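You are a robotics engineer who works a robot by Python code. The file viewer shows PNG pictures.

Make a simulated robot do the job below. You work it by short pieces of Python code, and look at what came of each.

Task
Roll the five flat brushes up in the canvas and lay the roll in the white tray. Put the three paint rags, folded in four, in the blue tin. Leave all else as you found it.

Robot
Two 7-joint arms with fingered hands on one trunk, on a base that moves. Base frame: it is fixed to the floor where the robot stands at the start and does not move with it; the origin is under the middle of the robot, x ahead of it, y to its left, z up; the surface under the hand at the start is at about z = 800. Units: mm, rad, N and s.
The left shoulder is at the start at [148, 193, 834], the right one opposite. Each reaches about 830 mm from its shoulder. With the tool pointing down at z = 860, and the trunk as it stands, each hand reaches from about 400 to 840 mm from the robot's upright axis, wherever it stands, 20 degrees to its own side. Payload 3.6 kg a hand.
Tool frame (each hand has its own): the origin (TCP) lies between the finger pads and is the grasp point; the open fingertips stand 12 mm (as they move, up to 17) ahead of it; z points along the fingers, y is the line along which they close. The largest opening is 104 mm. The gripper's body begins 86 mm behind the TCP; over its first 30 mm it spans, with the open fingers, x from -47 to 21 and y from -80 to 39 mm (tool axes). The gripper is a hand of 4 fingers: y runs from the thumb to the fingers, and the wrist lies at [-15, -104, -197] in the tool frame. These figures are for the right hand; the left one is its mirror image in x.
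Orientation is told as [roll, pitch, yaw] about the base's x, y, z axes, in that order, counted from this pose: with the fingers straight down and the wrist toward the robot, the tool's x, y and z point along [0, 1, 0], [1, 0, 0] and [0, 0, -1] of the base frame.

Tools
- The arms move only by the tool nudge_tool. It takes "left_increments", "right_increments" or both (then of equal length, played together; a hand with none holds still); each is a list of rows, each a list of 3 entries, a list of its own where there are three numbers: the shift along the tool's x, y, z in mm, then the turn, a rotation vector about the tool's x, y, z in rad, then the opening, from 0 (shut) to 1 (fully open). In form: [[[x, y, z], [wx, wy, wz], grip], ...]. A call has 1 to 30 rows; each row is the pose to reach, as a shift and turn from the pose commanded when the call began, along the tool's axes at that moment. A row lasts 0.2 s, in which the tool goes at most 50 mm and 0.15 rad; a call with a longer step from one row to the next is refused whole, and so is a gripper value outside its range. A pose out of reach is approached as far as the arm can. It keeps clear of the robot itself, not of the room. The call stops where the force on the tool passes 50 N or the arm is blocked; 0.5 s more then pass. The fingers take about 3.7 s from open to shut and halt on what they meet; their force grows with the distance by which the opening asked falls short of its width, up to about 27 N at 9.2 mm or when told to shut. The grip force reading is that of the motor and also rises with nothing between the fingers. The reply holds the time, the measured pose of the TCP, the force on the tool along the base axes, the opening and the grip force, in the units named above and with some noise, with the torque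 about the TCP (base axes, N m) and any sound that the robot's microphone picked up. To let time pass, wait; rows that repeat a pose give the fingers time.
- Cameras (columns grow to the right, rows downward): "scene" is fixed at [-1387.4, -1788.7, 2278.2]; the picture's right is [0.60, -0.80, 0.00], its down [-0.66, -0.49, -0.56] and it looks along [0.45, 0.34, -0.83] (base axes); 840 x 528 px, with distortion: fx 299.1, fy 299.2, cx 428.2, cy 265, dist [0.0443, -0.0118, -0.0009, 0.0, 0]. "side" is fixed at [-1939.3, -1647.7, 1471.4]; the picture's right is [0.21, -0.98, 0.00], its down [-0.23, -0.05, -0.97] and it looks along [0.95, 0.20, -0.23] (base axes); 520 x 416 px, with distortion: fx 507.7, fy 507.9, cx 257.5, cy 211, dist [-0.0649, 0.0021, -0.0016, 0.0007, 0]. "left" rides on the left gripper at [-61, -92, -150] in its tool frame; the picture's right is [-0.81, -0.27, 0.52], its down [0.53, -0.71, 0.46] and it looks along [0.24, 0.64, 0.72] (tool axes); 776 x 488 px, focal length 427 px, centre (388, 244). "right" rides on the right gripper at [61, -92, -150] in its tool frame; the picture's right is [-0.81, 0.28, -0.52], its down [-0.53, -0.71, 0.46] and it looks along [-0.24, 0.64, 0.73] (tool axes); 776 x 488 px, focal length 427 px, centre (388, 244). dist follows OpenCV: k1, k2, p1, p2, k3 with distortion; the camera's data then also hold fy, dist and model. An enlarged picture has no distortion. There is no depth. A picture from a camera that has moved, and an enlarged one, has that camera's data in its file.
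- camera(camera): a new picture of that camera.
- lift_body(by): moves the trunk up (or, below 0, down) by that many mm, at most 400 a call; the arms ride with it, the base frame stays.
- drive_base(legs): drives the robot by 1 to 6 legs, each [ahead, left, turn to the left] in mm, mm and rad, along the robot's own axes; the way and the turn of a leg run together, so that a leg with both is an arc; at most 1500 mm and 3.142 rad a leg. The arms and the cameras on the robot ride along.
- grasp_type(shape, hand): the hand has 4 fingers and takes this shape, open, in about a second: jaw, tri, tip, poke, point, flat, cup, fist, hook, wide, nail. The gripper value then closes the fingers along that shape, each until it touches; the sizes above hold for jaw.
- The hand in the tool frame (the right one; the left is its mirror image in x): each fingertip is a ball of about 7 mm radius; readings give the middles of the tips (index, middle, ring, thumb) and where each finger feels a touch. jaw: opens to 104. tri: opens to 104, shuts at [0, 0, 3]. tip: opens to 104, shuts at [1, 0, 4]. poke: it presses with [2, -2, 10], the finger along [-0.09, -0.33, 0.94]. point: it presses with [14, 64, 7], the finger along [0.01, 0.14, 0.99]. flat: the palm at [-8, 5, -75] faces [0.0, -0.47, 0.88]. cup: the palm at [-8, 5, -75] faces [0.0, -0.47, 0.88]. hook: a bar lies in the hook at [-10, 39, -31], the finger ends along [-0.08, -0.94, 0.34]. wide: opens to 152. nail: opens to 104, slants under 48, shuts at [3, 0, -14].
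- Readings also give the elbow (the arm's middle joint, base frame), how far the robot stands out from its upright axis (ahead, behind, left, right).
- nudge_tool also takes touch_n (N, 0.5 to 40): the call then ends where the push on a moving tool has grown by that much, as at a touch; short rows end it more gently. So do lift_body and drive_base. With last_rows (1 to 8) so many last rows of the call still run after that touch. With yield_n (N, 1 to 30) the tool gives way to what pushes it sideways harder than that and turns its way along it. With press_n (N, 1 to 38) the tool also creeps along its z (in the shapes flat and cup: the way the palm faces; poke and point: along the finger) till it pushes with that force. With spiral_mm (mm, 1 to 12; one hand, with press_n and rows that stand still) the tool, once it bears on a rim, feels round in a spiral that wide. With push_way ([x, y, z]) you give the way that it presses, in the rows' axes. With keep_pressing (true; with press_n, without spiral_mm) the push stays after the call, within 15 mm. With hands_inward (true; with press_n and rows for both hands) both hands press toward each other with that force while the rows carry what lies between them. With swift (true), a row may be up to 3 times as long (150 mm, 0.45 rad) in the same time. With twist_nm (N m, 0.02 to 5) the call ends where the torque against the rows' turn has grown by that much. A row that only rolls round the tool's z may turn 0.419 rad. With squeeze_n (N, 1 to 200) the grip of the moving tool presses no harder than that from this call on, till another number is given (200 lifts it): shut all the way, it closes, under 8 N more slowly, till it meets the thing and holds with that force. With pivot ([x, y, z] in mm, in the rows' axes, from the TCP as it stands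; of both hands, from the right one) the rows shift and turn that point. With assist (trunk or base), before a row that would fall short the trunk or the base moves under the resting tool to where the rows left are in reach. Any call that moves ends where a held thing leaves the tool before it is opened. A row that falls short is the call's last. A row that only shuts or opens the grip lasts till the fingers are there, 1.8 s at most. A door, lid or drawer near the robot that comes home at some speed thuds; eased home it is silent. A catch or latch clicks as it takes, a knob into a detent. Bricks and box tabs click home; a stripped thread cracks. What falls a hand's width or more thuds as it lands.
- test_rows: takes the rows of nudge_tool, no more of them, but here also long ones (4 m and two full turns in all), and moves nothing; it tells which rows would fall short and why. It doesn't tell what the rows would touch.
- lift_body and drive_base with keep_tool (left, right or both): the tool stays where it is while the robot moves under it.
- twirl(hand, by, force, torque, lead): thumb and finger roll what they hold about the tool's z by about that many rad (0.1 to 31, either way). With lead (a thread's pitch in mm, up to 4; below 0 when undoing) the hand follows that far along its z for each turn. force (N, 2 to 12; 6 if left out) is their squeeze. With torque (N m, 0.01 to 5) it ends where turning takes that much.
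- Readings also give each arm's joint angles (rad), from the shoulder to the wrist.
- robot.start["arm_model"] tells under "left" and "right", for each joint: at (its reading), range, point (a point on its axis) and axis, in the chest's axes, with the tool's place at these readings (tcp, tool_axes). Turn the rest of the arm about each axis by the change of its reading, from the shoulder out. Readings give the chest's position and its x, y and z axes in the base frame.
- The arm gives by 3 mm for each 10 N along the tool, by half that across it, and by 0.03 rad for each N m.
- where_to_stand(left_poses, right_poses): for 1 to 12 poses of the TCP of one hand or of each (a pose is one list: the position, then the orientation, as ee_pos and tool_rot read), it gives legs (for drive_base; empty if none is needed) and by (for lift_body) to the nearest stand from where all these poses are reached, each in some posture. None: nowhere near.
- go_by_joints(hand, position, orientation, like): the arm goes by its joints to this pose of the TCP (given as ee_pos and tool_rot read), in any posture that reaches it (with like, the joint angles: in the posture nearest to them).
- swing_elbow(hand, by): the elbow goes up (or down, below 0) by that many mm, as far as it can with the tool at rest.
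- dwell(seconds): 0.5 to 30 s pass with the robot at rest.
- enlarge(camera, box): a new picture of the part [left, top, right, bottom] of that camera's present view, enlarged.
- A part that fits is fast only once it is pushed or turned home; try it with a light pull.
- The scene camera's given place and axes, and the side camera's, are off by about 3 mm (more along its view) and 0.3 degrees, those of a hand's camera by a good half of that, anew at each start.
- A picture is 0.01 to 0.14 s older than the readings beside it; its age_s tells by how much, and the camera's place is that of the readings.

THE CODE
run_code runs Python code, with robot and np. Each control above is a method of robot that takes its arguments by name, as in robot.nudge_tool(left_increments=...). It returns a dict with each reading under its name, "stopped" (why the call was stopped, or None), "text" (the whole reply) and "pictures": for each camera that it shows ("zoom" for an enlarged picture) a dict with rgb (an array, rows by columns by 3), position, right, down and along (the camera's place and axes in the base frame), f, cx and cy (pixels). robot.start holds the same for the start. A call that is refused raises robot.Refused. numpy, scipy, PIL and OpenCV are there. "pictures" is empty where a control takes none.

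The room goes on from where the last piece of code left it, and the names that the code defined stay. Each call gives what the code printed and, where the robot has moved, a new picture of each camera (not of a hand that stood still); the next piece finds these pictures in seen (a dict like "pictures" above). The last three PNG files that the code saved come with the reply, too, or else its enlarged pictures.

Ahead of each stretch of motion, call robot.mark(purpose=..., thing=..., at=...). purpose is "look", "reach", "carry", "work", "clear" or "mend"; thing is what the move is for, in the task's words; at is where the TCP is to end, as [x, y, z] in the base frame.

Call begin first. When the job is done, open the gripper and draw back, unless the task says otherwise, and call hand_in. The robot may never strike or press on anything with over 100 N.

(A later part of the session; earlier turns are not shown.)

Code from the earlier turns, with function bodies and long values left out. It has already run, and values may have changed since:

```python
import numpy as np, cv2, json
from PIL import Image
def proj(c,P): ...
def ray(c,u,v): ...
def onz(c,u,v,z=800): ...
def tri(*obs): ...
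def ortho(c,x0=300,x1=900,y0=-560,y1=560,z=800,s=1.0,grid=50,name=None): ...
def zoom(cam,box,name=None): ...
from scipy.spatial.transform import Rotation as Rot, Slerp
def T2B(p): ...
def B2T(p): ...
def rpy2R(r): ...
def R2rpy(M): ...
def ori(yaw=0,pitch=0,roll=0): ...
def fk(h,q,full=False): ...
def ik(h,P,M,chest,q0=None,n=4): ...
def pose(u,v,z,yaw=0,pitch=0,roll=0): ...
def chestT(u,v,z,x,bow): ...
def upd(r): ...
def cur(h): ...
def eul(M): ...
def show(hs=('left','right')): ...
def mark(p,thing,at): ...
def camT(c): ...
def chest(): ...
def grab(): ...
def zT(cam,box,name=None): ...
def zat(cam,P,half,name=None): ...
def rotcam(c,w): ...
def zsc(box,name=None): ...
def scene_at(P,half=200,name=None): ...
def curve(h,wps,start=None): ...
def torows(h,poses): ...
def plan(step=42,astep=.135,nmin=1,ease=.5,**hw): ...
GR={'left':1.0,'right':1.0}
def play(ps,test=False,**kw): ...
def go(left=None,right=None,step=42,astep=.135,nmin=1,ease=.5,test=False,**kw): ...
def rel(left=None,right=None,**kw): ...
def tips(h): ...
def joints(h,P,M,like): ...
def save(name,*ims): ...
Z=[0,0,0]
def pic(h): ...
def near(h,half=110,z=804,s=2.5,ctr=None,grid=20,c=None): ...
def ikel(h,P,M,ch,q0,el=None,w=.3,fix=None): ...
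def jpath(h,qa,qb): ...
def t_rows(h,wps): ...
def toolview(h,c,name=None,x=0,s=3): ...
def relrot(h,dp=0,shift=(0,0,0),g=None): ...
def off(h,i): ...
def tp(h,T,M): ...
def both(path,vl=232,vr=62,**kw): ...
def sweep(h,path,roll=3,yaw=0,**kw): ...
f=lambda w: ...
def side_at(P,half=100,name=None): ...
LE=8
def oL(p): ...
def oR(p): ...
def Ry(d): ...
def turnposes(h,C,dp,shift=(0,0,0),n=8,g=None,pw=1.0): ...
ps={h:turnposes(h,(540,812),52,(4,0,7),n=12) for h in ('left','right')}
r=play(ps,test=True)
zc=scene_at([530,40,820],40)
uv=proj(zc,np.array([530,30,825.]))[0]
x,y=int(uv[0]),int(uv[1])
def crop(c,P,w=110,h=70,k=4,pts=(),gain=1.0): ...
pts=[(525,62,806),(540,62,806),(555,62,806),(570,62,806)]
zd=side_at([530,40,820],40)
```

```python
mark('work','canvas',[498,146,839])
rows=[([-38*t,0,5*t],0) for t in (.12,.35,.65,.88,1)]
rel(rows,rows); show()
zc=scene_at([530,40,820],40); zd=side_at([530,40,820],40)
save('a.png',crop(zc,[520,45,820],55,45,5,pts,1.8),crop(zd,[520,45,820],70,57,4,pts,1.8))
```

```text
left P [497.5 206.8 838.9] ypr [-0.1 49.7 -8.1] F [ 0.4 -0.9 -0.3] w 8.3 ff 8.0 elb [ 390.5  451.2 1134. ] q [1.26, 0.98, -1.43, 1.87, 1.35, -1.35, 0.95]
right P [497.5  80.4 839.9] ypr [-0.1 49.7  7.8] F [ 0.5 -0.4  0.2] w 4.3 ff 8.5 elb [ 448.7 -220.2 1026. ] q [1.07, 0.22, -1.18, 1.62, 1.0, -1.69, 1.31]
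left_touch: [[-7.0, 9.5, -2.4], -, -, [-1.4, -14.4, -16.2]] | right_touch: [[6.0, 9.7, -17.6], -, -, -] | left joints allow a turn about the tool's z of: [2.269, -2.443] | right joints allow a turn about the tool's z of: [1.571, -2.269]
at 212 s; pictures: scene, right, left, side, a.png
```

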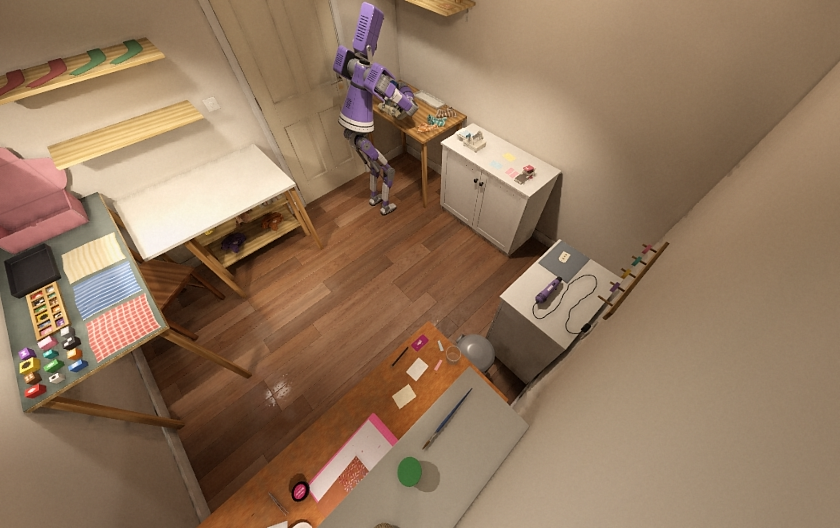

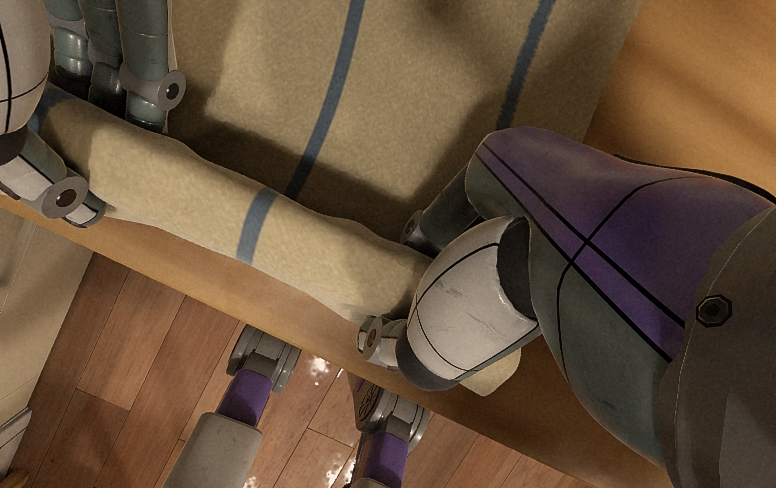

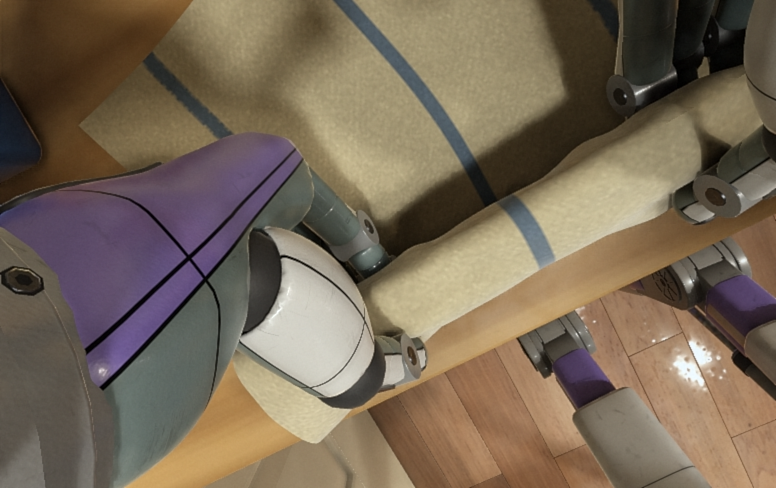

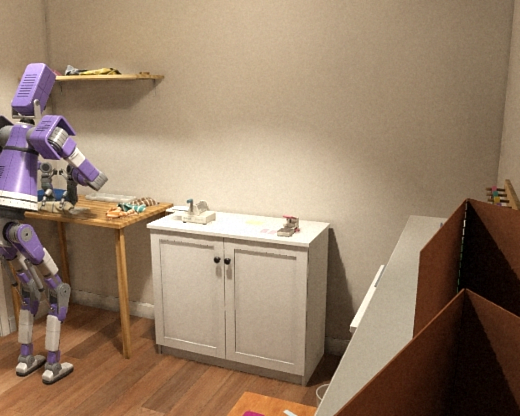

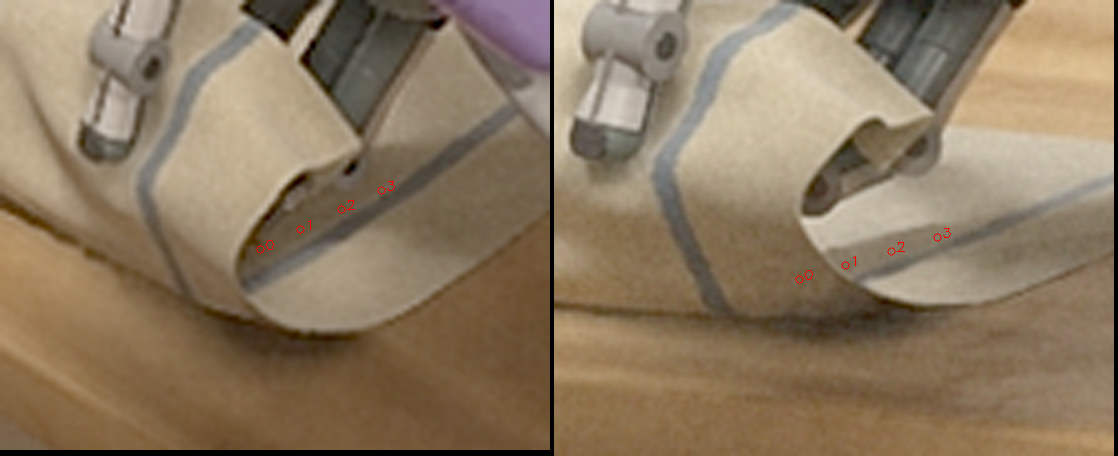

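```python
zd=side_at([515,146,850],60,'a.png')
P,M=cur('right'); C0=P-25*M[:,2]; print(C0)
save('b.png',near('left',z=860,half=90,ctr=[515,160],s=3),near('right',z=860,half=90,ctr=[515,130],s=3))
save('c.png',crop(zd,[515,146,850],130,90,3,[(516,146,856),(516,146,871),(501,146,856),(516,146,841),(516,62,856),(516,230,856)],1.2))
```

```text
[516.4  76.9 855.9]
at 212 s; pictures: a.png, b.png, c.png
```

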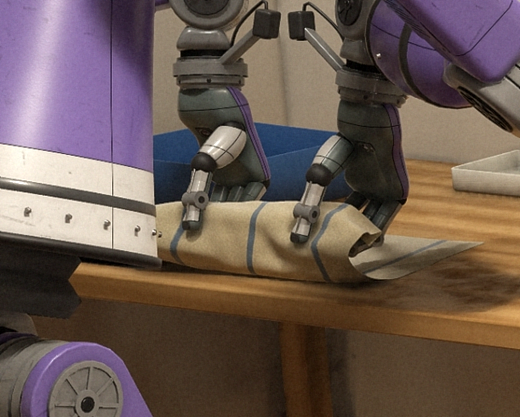

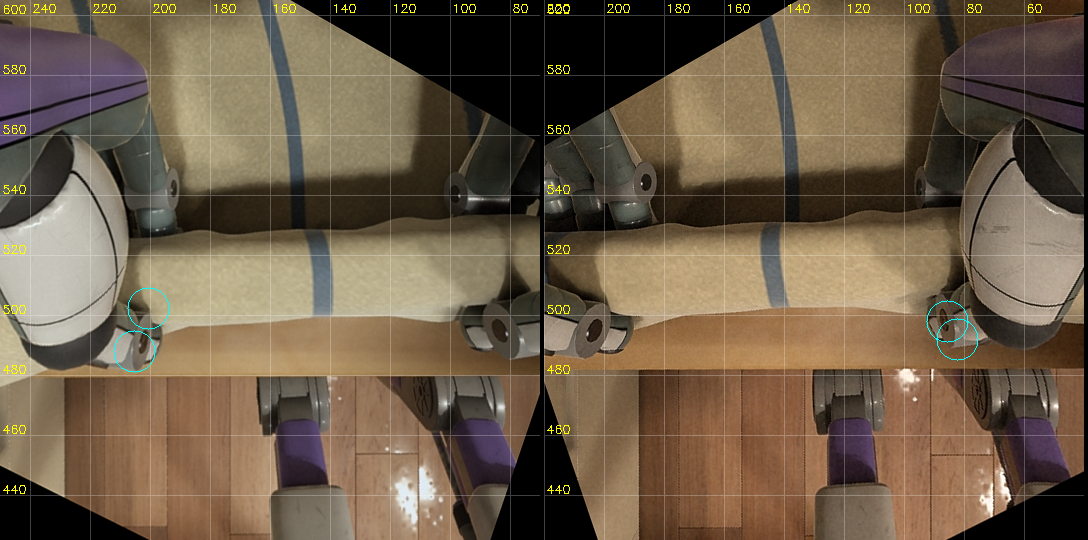

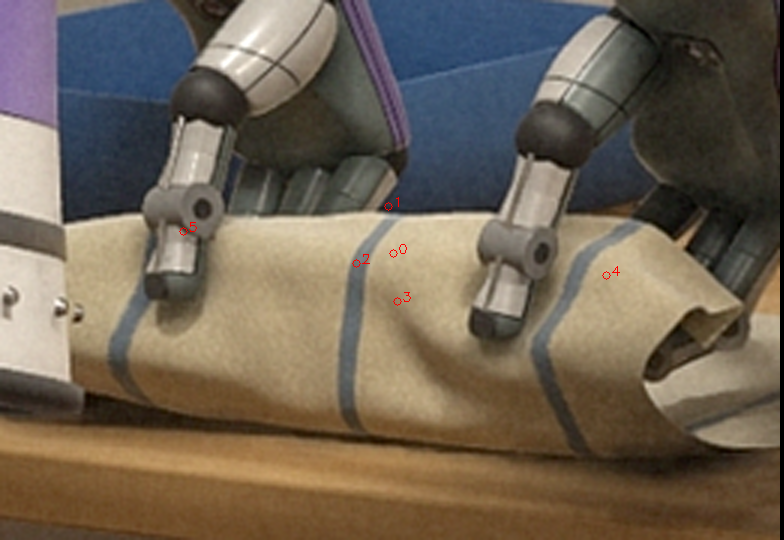

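```python
VC={'left':210,'right':77}
def hold(h,p,C,depth,v=None,le=None):
    le=LE if le is None else le
    M=ori(0,p,-le if h=='left' else le); v=VC[h] if v is None else v
    return np.array([C[0],v,C[1]],float)+depth*M[:,2],M
mark('work','canvas',hold('right',-30,(514,871),17)[0])
rows=[([0,0,18*t],0) for t in (.25,.7,1)]
rel(rows,rows,squeeze_n=11)
C=(514,871)
P,M=cur('right')
rel(right=[(Z,.3),(Z,.62)])
wr=[hold('right',p,C,d)+(.62,) for p,d in ((30,17),(10,15),(-10,16),(-30,17))]
r=go(right=wr,test=True)
if 'every row' in r['text']:
    go(right=wr); show()
side_at([515,146,860],60,'a.png'); None
```

```text
13 rows: every row is in reach
right fingertips at the last pose, as now bent (base frame): [[564.0, -15.0, 873.0], [562.0, -32.0, 871.0], [558.0, -49.0, 872.0], [495.0, -9.0, 834.0]]
left P [497.4 206.8 856.6] ypr [-0.1 49.7 -8.1] F [ 1.3 -0.1 -0.4] w 3.8 ff 10.9 elb [ 390.8  455.3 1143. ] q [1.31, 1.0, -1.43, 1.91, 1.38, -1.37, 0.97]
right P [521.5  79.  857.4] ypr [  0.2 -29.6   8.1] F [ 0.7 -1.2  2.8] w 62.9 ff 0.0 elb [ 415.9 -241.4 1003. ] q [1.01, 0.29, -1.87, 2.04, -0.61, -1.76, 1.8]
left_touch: [[-9.7, 9.9, -14.5], -, -, [-1.4, -8.6, -22.0]] | right_touch: [-, -, -, [1.1, -43.5, 11.2]] | right joints allow a turn about the tool's z of: [1.222, -2.443]
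at 220 s; pictures: scene, right, left, side, a.png
```

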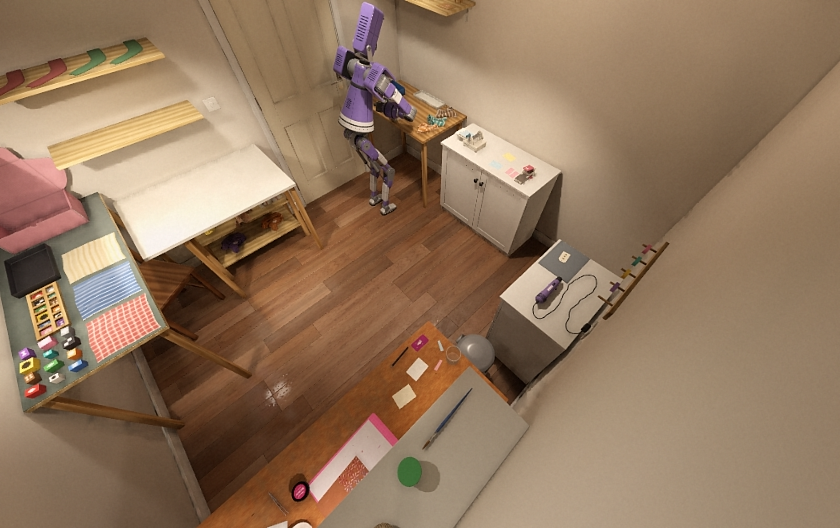

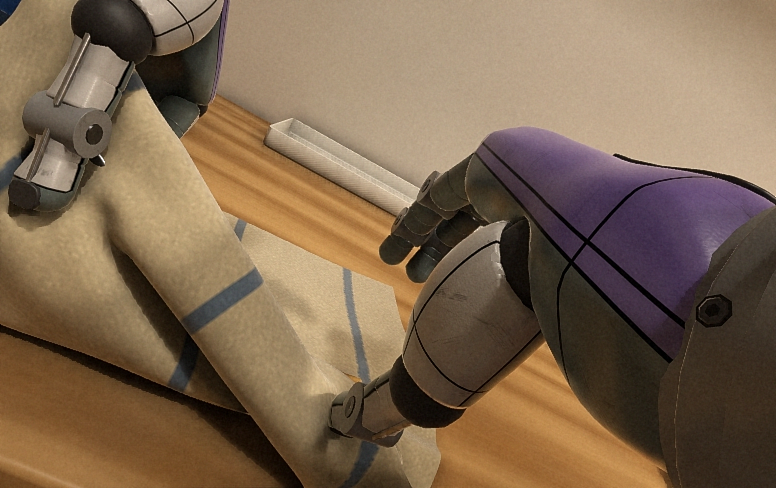

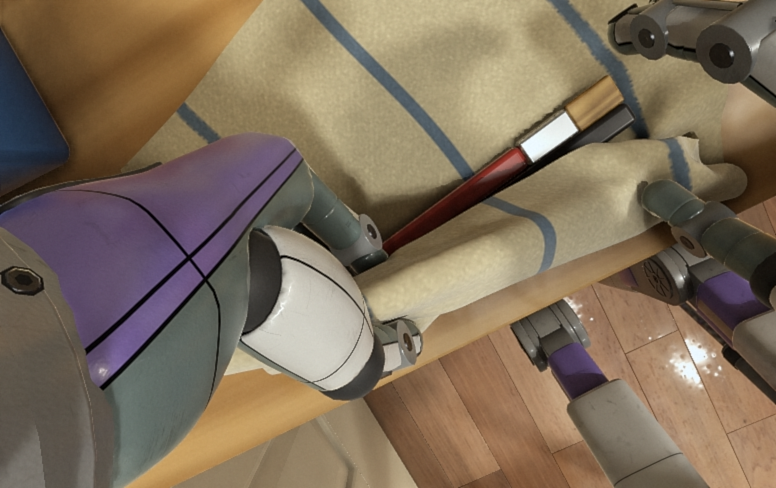

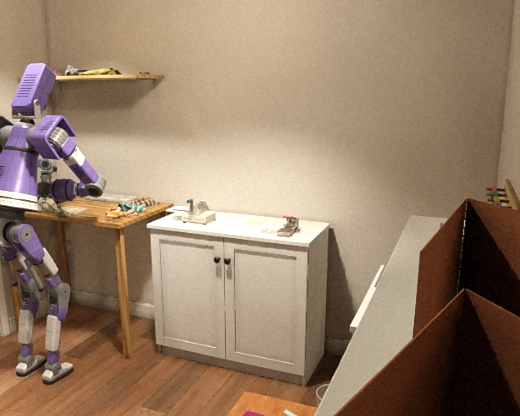

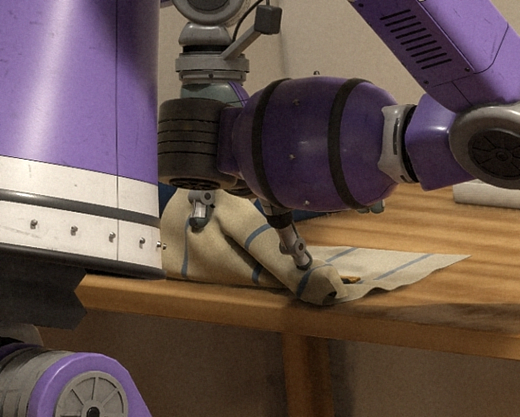

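```python
zl=zT('left',[340,20,760,284],'a.png'); zc=scene_at([510,100,820],60)
save('b.png',crop(zc,[510,110,820],130,85,3.2,(),1.3))
save('c.png',near('left',z=806,half=150,ctr=[530,146],s=2.2)); print(tips('left'),tips('right'))
```

```text
[[500.4 198.8 850.3]
 [496.4 217.7 852. ]
 [502.  233.8 844.7]
 [492.2 205.3 860.9]] [[556.5  85.2 874.5]
 [557.8  69.1 872.3]
 [557.4  51.5 873.1]
 [488.3  78.5 834.4]]
at 221 s; pictures: a.png, b.png, c.png
```

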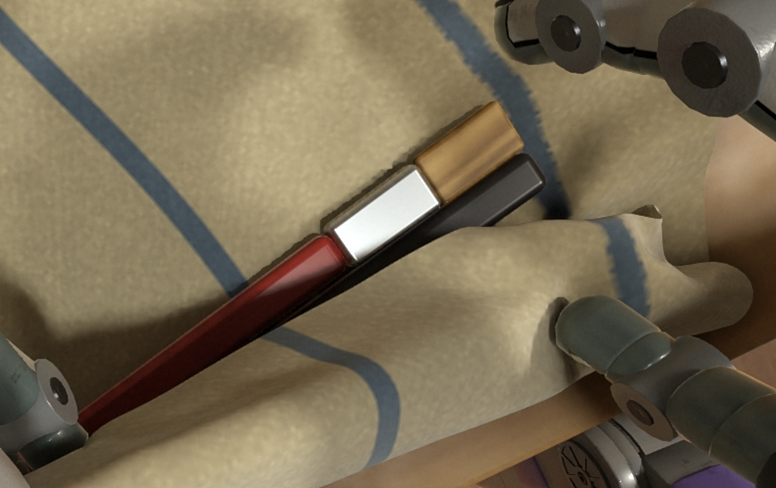

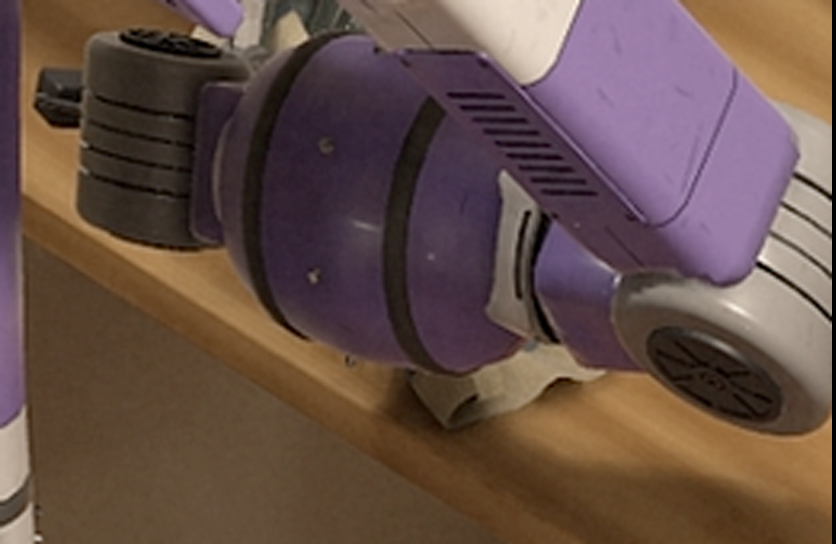

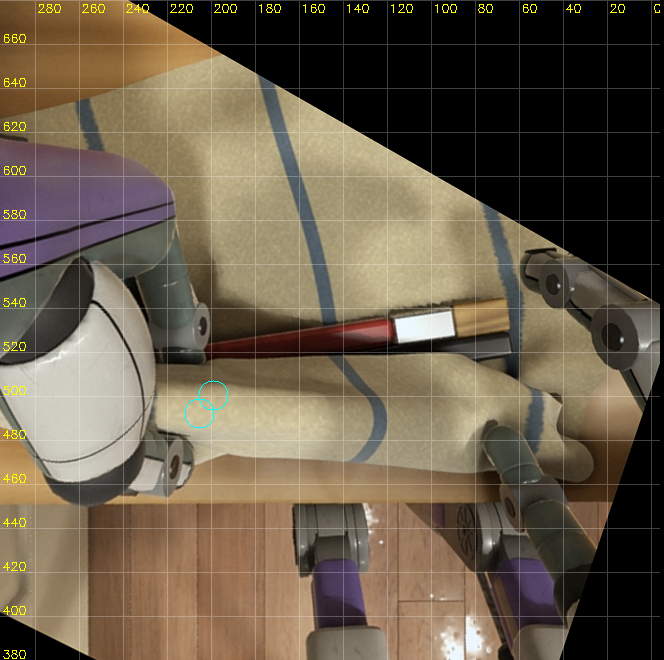

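```python
cL,cR=pic('left'),pic('right'); zd=side_at([515,146,860],60)
print('mid stripe far/top',tri((cL,548,232),(cR,256,276),(zd,266,228)))
print('mid stripe near',tri((cL,545,268),(cR,190,324),(zd,246,243)))
print('mid hem',onz(cL,490,200,825),onz(cL,490,200,835))
print('right stripe',tri((cL,682,175),(cR,368,452)), onz(cL,672,140,808))
print('red tip',onz(cL,618,86,806),'red',onz(cL,400,241,806),'black end',onz(cL,628,113,806))
print('base far corners',onz(cR,393,287,801),onz(cR,346,269,801),onz(cR,242,221,801),onz(cL,183,104,801))
zoom('right',[60,150,460,400],'a.png'); zoom('side',[50,190,100,225],'b.png'); None
```

```text
mid stripe far/top (array([504.1, 134.1, 859.5]), [np.float64(0.43097093768649775), np.float64(2.1061889648654826), np.float64(2.353249931187504)])
mid stripe near (array([485. , 141.8, 846.5]), [np.float64(3.2240156841935), np.float64(2.1432472211294424), np.float64(1.200958732752631)])
mid hem [520.2 144.2 825. ] [522.  145.3 835. ]
right stripe (array([488.8,  63.8, 823.9]), [np.float64(1.07722400266276), np.float64(1.0772240026628153)]) [501.5  52.5 808. ]
red tip [537.   64.2 806. ] red [519.8 193.  806. ] black end [523.1  64.9 806. ]
base far corners [681.7  49.8 801. ] [671.2  92.  801. ] [662.6 178.2 801. ] [636.4 258.3 801. ]
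at 221 s; pictures: a.png, b.png
```

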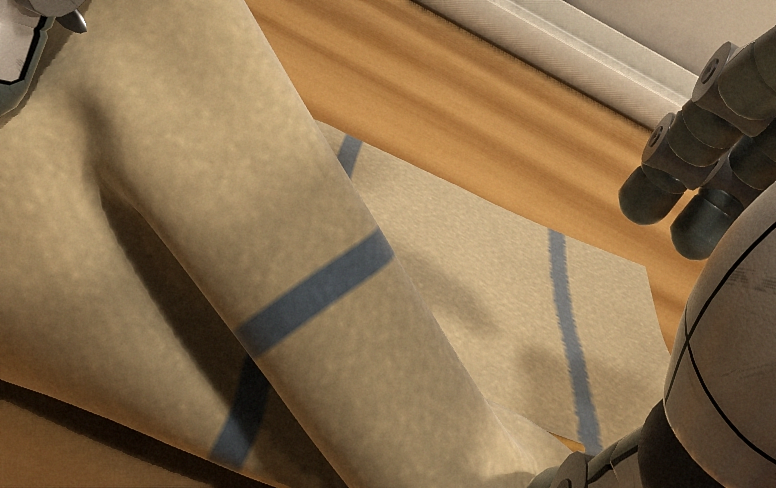

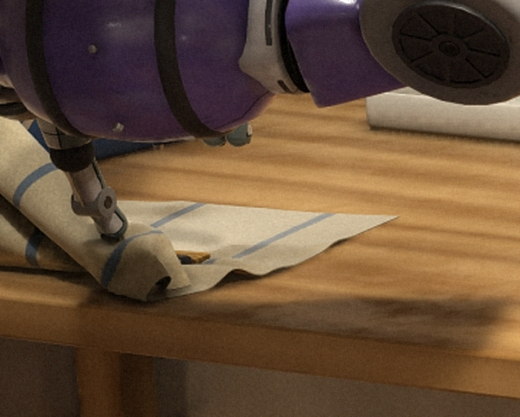

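```python
mark('mend','canvas',[492,114,827])
Mg=ori(-8,0,18)
wr=[([515,80,876],ori(0,-24,10),.55),([494,102,868],ori(-6,-5,17),.42),([492,108,847],Mg,.4)]
go(right=wr,step=20); show(['right']); print(tips('right'))
r=go(right=[([492,114.5,827.5],Mg)],step=8,touch_n=3); show(['right']); print(tips('right'))
side_at([515,120,840],60,'a.png'); None
```

```text
right P [492.4 108.7 845.8] ypr [-8.3  0.2 17.9] F [ 0.6 -0.1  0.3] w 42.0 ff 0.0 elb [ 401.9 -236.9  992. ] q [0.92, 0.28, -1.56, 2.1, -0.11, -1.66, 1.84]
left_touch: [[-6.9, 7.6, -11.1], -, -, [-3.2, -12.6, -27.7]] | right joints allow a turn about the tool's z of: [0.698, -3.84]
[[519.1 111.2 843.9]
 [519.8  95.2 838.8]
 [515.3  78.6 836.9]
 [464.4 113.7 843.6]]
right P [492.4 114.  827.7] ypr [-7.8 -0.3 18.3] F [ 0.3 -0.5  0.1] w 42.1 ff 0.0 elb [ 399.6 -235.3  989. ] q [0.92, 0.28, -1.59, 2.05, -0.14, -1.6, 1.87]
left_touch: [[-6.9, 7.3, -12.5], -, -, [-3.4, -13.5, -28.9]] | right joints allow a turn about the tool's z of: [0.698, -3.665]
[[519.2 116.8 826. ]
 [518.6 101.8 820.3]
 [516.7  83.9 818.2]
 [464.1 118.5 824.8]]
at 224 s; pictures: scene, right, side, a.png
```

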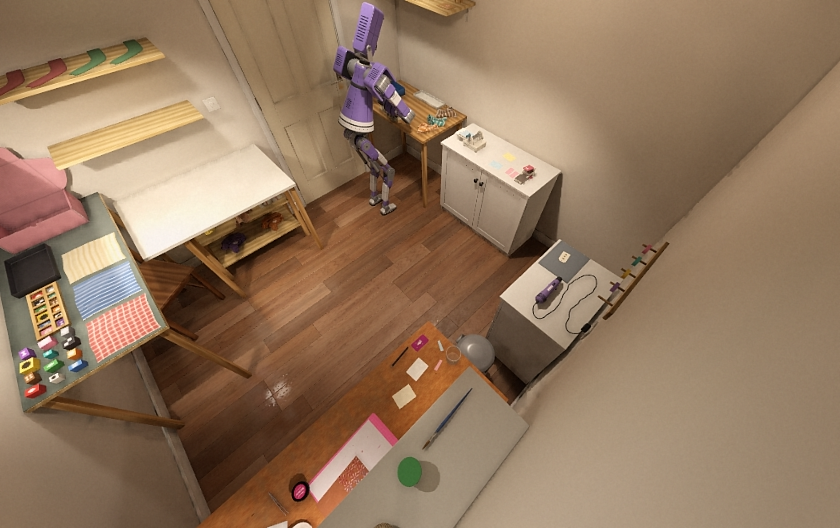

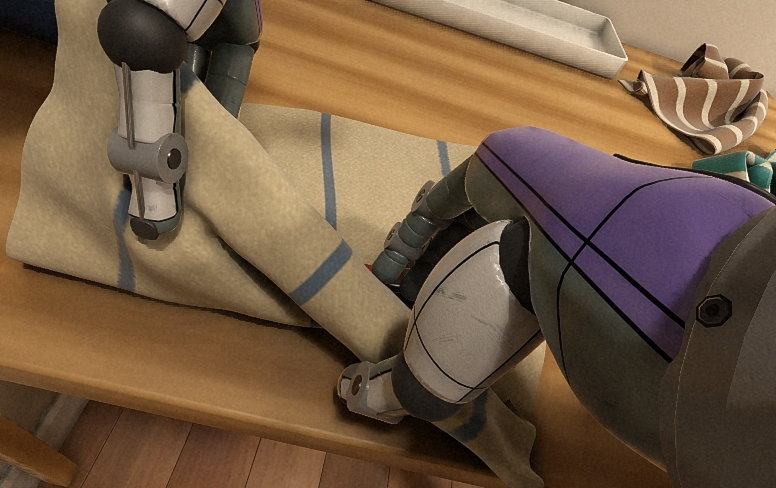

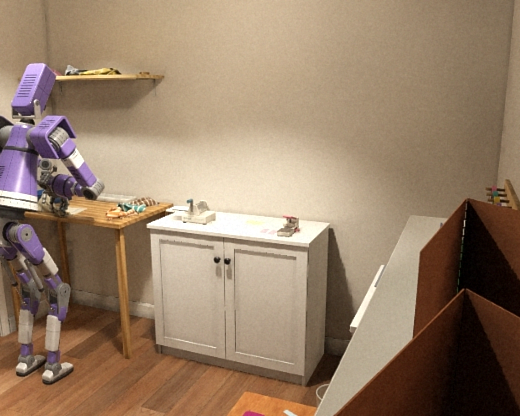

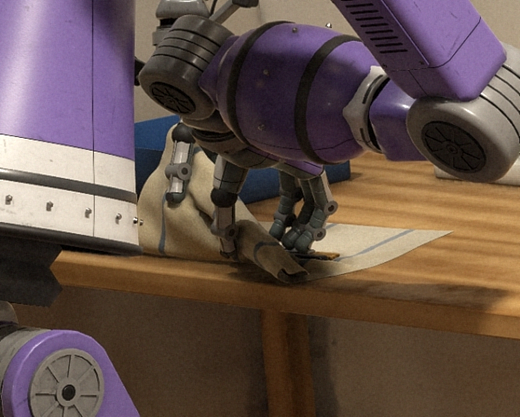

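```python
rel(right=[(Z,0)]*2,squeeze_n=10); show(['right']); print(tips('right'))
mark('work','canvas',[525,114,838])
ML2=ori(5,50,-8)
PL=np.array([510,210,852.])+25*ML2[:,2]
go([(PL,ML2)],[([505,114,835],ori(0,0,12)),([522,114,840],ori(7,2,6))],step=8,astep=.06); show(); print(tips('left'),tips('right'))
side_at([515,120,840],60,'a.png'); save('b.png',near('left',z=806,half=130,ctr=[560,146],s=2.1),near('right',z=806,half=130,ctr=[560,146],s=2.1))
```

```text
right P [492.3 114.  828. ] ypr [-7.7 -0.3 18.4] F [ 0.1 -0.5  0.2] w 13.2 ff 10.0 elb [ 399.6 -235.3  989. ] q [0.92, 0.28, -1.59, 2.05, -0.14, -1.6, 1.87]
left_mean force: [0.41, -0.53, -0.05] | left_touch: [[-8.8, 10.1, -19.2], -, -, [-2.0, -8.8, -20.0]] | right_mean force: [0.02, -0.6, 0.07] | right_touch: [[6.0, 10.0, 1.5], [-11.4, 9.0, 1.4], [-27.0, 9.3, -1.2], [0.8, -10.7, -23.7]] | right joints allow a turn about the tool's z of: [0.698, -3.665]
[[507.9 118.5 827.5]
 [505.5 103.3 820.5]
 [503.7  86.8 820.3]
 [485.9 116.5 827.6]]
left P [491.6 204.2 836.1] ypr [ 4.7 49.9 -8.5] F [0.7 0.1 0.6] w 2.2 ff 11.0 elb [ 383.6  456.  1135. ] q [1.25, 1.01, -1.44, 1.89, 1.35, -1.31, 1.04]
right P [521.4 114.6 839.2] ypr [6.9 2.2 6. ] F [-0.4  0.2 -0.6] w 7.6 ff 4.5 elb [ 444.7 -220.9 1021. ] q [1.09, 0.23, -1.57, 1.98, 0.15, -1.59, 1.56]
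left_touch: [[-7.1, 9.3, -18.1], [11.9, 4.7, -5.7], [28.4, 9.1, -6.3], [-3.0, -9.5, -18.4]] | right_touch: [-, -, -, [3.0, -10.5, -29.9]] | left joints allow a turn about the tool's z of: [2.269, -2.443] | right joints allow a turn about the tool's z of: [1.047, -1.396]
[[493.4 197.6 830.2]
 [489.1 213.2 830.7]
 [494.4 231.7 824.6]
 [486.5 202.3 840.5]] [[532.8 122.7 835.6]
 [531.4 106.3 835.1]
 [536.5  89.2 836.4]
 [518.2 114.8 838.8]]
at 230 s; pictures: scene, right, left, side, a.png, b.png
```

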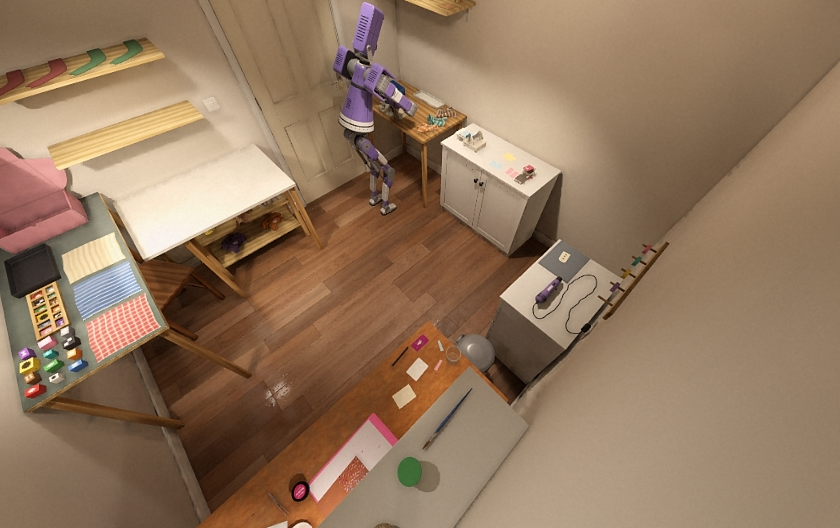

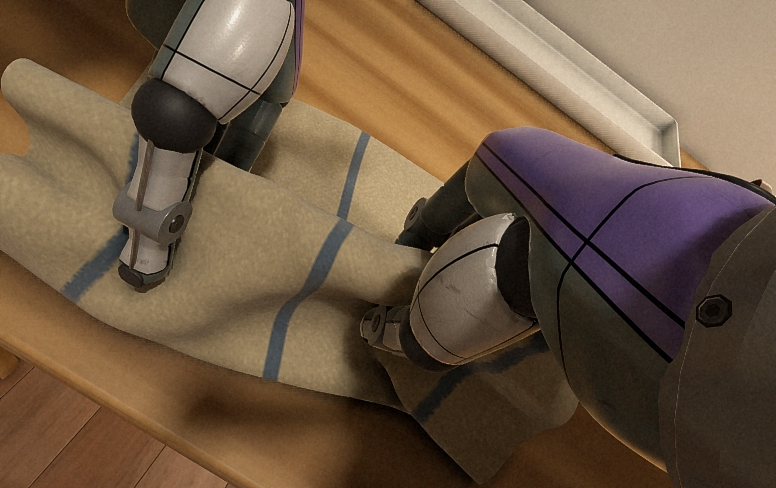

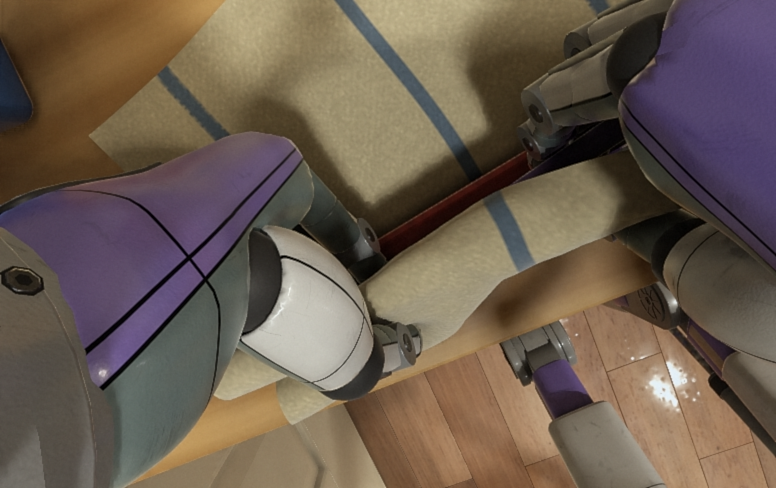

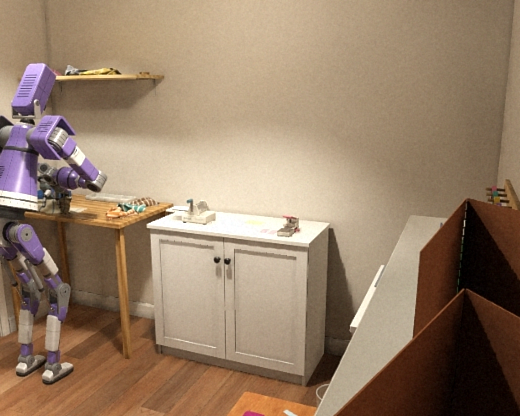

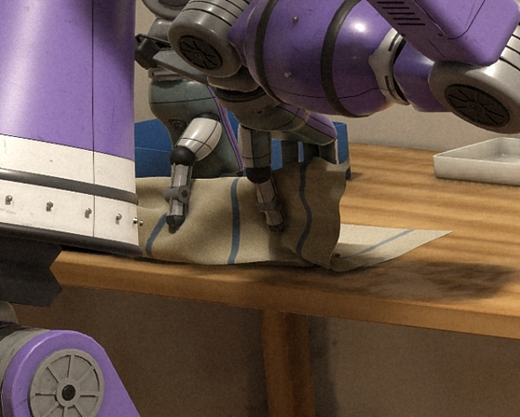

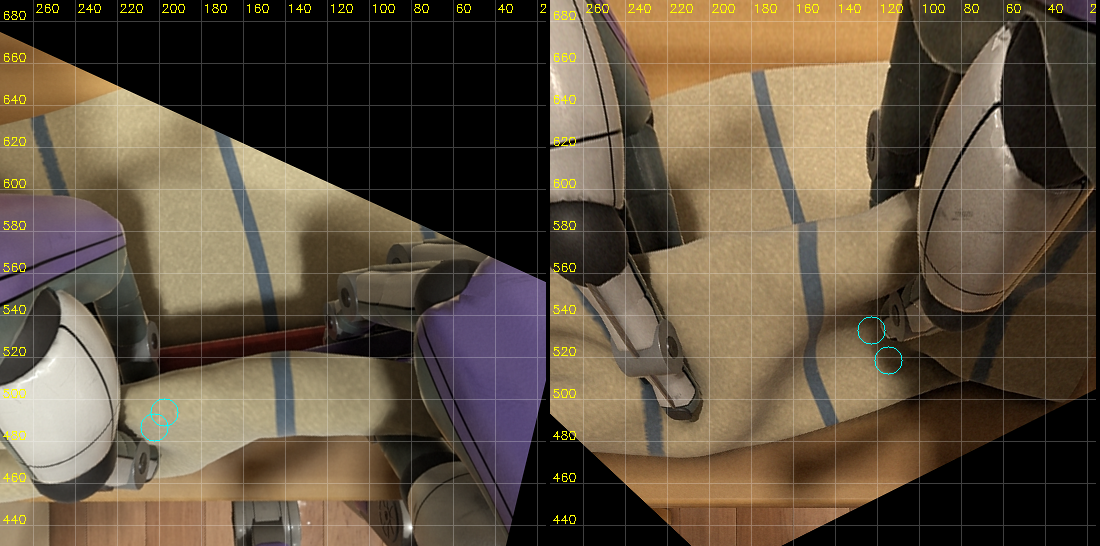

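```python
show(['left','right'])
print(tips('left')); print(tips('right'))
a=pic('left'); b=pic('right')
from PIL import Image
Image.fromarray(a['rgb']).save('l.png'); Image.fromarray(b['rgb']).save('r.png')
scene_at(np.array([540,146,830.]),260,'sc')
import inspect
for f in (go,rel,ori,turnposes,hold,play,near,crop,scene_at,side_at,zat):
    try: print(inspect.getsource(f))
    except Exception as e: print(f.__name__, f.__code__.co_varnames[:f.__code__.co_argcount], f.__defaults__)
```

```text
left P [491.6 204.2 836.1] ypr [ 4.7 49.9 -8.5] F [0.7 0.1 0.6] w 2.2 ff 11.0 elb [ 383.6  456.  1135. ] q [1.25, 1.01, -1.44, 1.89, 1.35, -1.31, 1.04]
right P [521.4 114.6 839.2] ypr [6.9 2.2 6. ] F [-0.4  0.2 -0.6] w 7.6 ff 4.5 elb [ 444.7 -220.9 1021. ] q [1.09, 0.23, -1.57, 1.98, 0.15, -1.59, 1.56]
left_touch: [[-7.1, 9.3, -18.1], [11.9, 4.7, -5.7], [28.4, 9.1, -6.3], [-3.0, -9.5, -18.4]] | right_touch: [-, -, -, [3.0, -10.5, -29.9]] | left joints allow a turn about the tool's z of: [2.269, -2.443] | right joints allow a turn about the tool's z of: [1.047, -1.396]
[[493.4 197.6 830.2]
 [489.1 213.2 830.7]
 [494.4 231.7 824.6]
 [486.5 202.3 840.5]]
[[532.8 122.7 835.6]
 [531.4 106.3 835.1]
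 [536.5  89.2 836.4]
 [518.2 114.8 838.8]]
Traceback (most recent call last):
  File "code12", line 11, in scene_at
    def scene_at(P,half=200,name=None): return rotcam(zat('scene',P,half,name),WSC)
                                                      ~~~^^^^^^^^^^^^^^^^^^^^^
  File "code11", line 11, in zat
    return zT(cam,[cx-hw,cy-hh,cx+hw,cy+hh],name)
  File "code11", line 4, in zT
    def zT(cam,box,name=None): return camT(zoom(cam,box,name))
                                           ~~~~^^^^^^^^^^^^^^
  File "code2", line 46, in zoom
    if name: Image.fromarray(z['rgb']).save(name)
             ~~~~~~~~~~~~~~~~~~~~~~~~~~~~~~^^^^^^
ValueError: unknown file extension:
at 230 s; pictures: l.png, r.png
```

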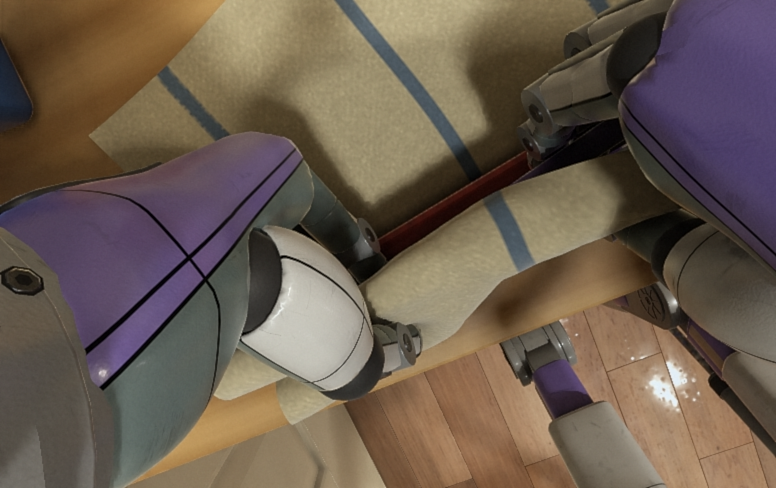

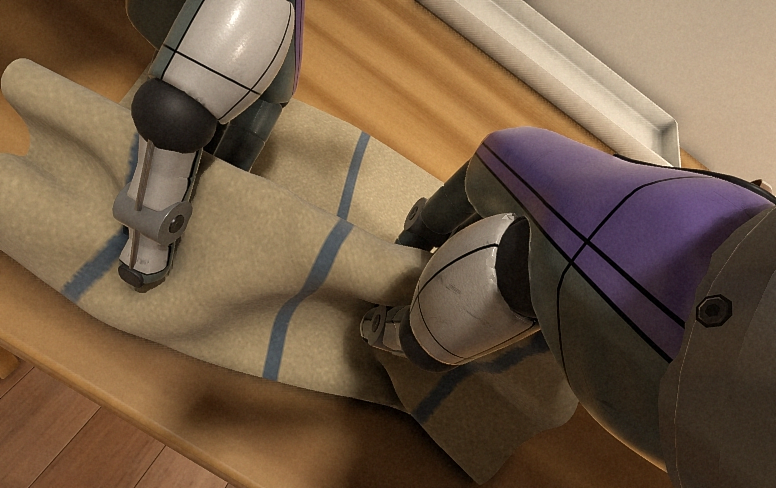

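```python
scene_at(np.array([540,146,830.]),260,'sc.png')
side_at(np.array([540,146,830.]),260,'sd.png')
```

```text
at 230 s; pictures: sc.png, sd.png
```

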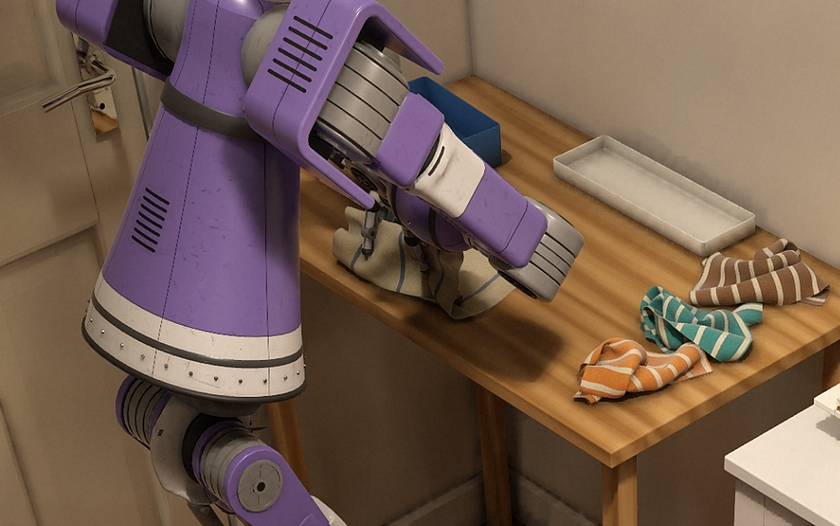

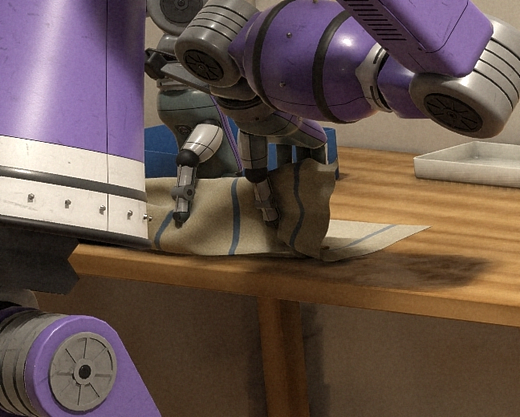

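```python
PL,MLc=cur('left'); PR,MRc=cur('right')
wl=[(PL+[30,0,-2],MLc,0.),(PL+[48,0,-11],MLc,0.)]
wr=[(PR+[28,0,-6],MRc,0.),(PR+[44,0,-21],MRc,0.)]
def Rz_(d): return Rot.from_euler('z',d,degrees=True).as_matrix()
C=np.array([555,160,0.]); 
def mv(P,M,sh,yaw,C=C): 
    R=Rz_(yaw); return (C+R@(P-C)+np.array(sh,float),R@M,0.)
tl=wl+[mv(PL+[48,0,-16],MLc,[100,-25,0],-10)]; tr=wr+[mv(PR+[44,0,-26],MRc,[100,-25,0],-10)]
go(tl,tr,test=True)
mark('mend','canvas with the brushes',PL+[48,0,-11])
go(wl,wr,step=14)
show(['left','right']); print(tips('left')); print(tips('right'))
```

```text
5 rows: every row is in reach
left fingertips at the last pose, as now bent (base frame): [[669.0, 56.0, 814.0], [671.0, 72.0, 815.0], [681.0, 87.0, 808.0], [665.0, 63.0, 824.0]]
right fingertips at the last pose, as now bent (base frame): [[676.0, -28.0, 812.0], [667.0, -43.0, 810.0], [668.0, -60.0, 811.0], [661.0, -31.0, 812.0]]
left P [539.4 204.6 825.3] ypr [ 5.  49.6 -8. ] F [ 0.3 -0.8  0. ] w 2.2 ff 11.0 elb [ 409.   433.2 1125. ] q [1.28, 0.9, -1.41, 1.68, 1.38, -1.33, 0.93]
right P [566.2 114.3 819. ] ypr [6.8 2.1 6. ] F [-0.2  0.5  0.1] w 2.2 ff 5.5 elb [ 451.8 -220.7 1028. ] q [1.12, 0.23, -1.54, 1.82, 0.19, -1.44, 1.51]
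left_touch: [[-7.0, 8.3, -17.4], -, [27.5, 7.9, -6.3], [-1.3, -9.5, -17.1]] | right_touch: [[5.8, 14.6, -11.5], -, -, [3.8, -8.7, -33.4]] | left joints allow a turn about the tool's z of: [1.92, -2.094] | right joints allow a turn about the tool's z of: [1.047, -1.222]
[[541.2 198.  819.4]
 [537.8 214.  821.5]
 [541.  231.4 814.7]
 [534.3 202.6 829.6]]
[[575.7 122.6 816. ]
 [573.5 104.6 813.6]
 [581.2  88.9 816.2]
 [564.3 114.1 817.3]]
at 232 s; pictures: scene, right, left, side
```

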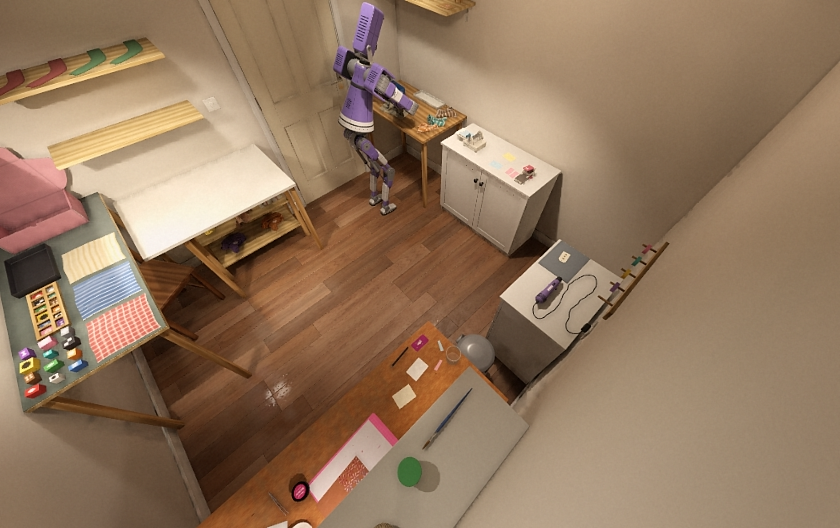

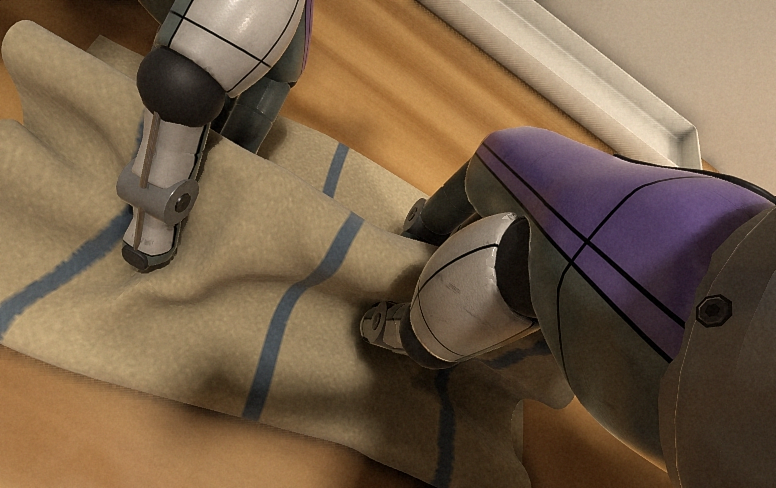

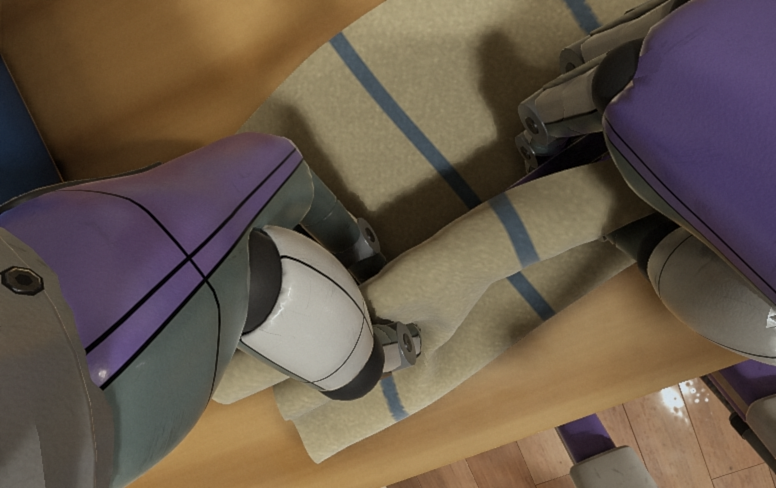

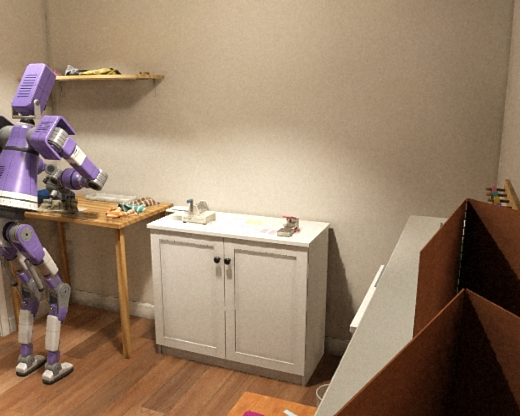

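```python
mark('mend','canvas with the brushes',cur('left')[0]+[0,0,-6])
r=rel(left=[([0,0,-2],0),([0,0,-4],0),([0,0,-5.5],0),([0,0,-6.5],0)],right=[([0,0,-2],0),([0,0,-3.5],0),([0,0,-4.5],0),([0,0,-5.5],0)],touch_n=4)
show(['left','right']); print(tips('left')); print(tips('right'))
a=pic('left'); b=pic('right')
save('o.png',ortho(a,430,760,-20,330,z=803,s=2,grid=20),ortho(b,430,760,-20,330,z=803,s=2,grid=20))
```

```text
left P [539.9 205.1 819.5] ypr [ 5.  49.5 -7.9] F [ 0.6 -0.5  2.6] w 2.4 ff 10.9 elb [ 408.2  432.1 1122. ] q [1.27, 0.89, -1.42, 1.67, 1.37, -1.32, 0.93]
right P [565.9 114.5 813. ] ypr [6.8 2.2 6. ] F [0.2 0.2 0.3] w 2.0 ff 8.5 elb [ 449.7 -220.1 1026. ] q [1.11, 0.23, -1.54, 1.8, 0.18, -1.43, 1.51]
left_touch: [[-7.9, 9.3, -19.2], -, [29.7, 8.0, -7.2], [-1.7, -8.2, -18.5]] | right_touch: [[6.7, 14.1, -11.3], -, -, [2.7, -9.0, -34.0]] | left joints allow a turn about the tool's z of: [1.92, -1.92] | right joints allow a turn about the tool's z of: [1.047, -1.222]
[[541.7 198.5 813.6]
 [538.3 214.5 815.7]
 [539.8 232.2 812. ]
 [534.7 203.  824.7]]
[[575.4 122.8 810. ]
 [574.8 103.8 808.3]
 [581.   89.1 810.2]
 [565.5 115.7 812.2]]
at 234 s; pictures: scene, right, left, side, o.png
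```

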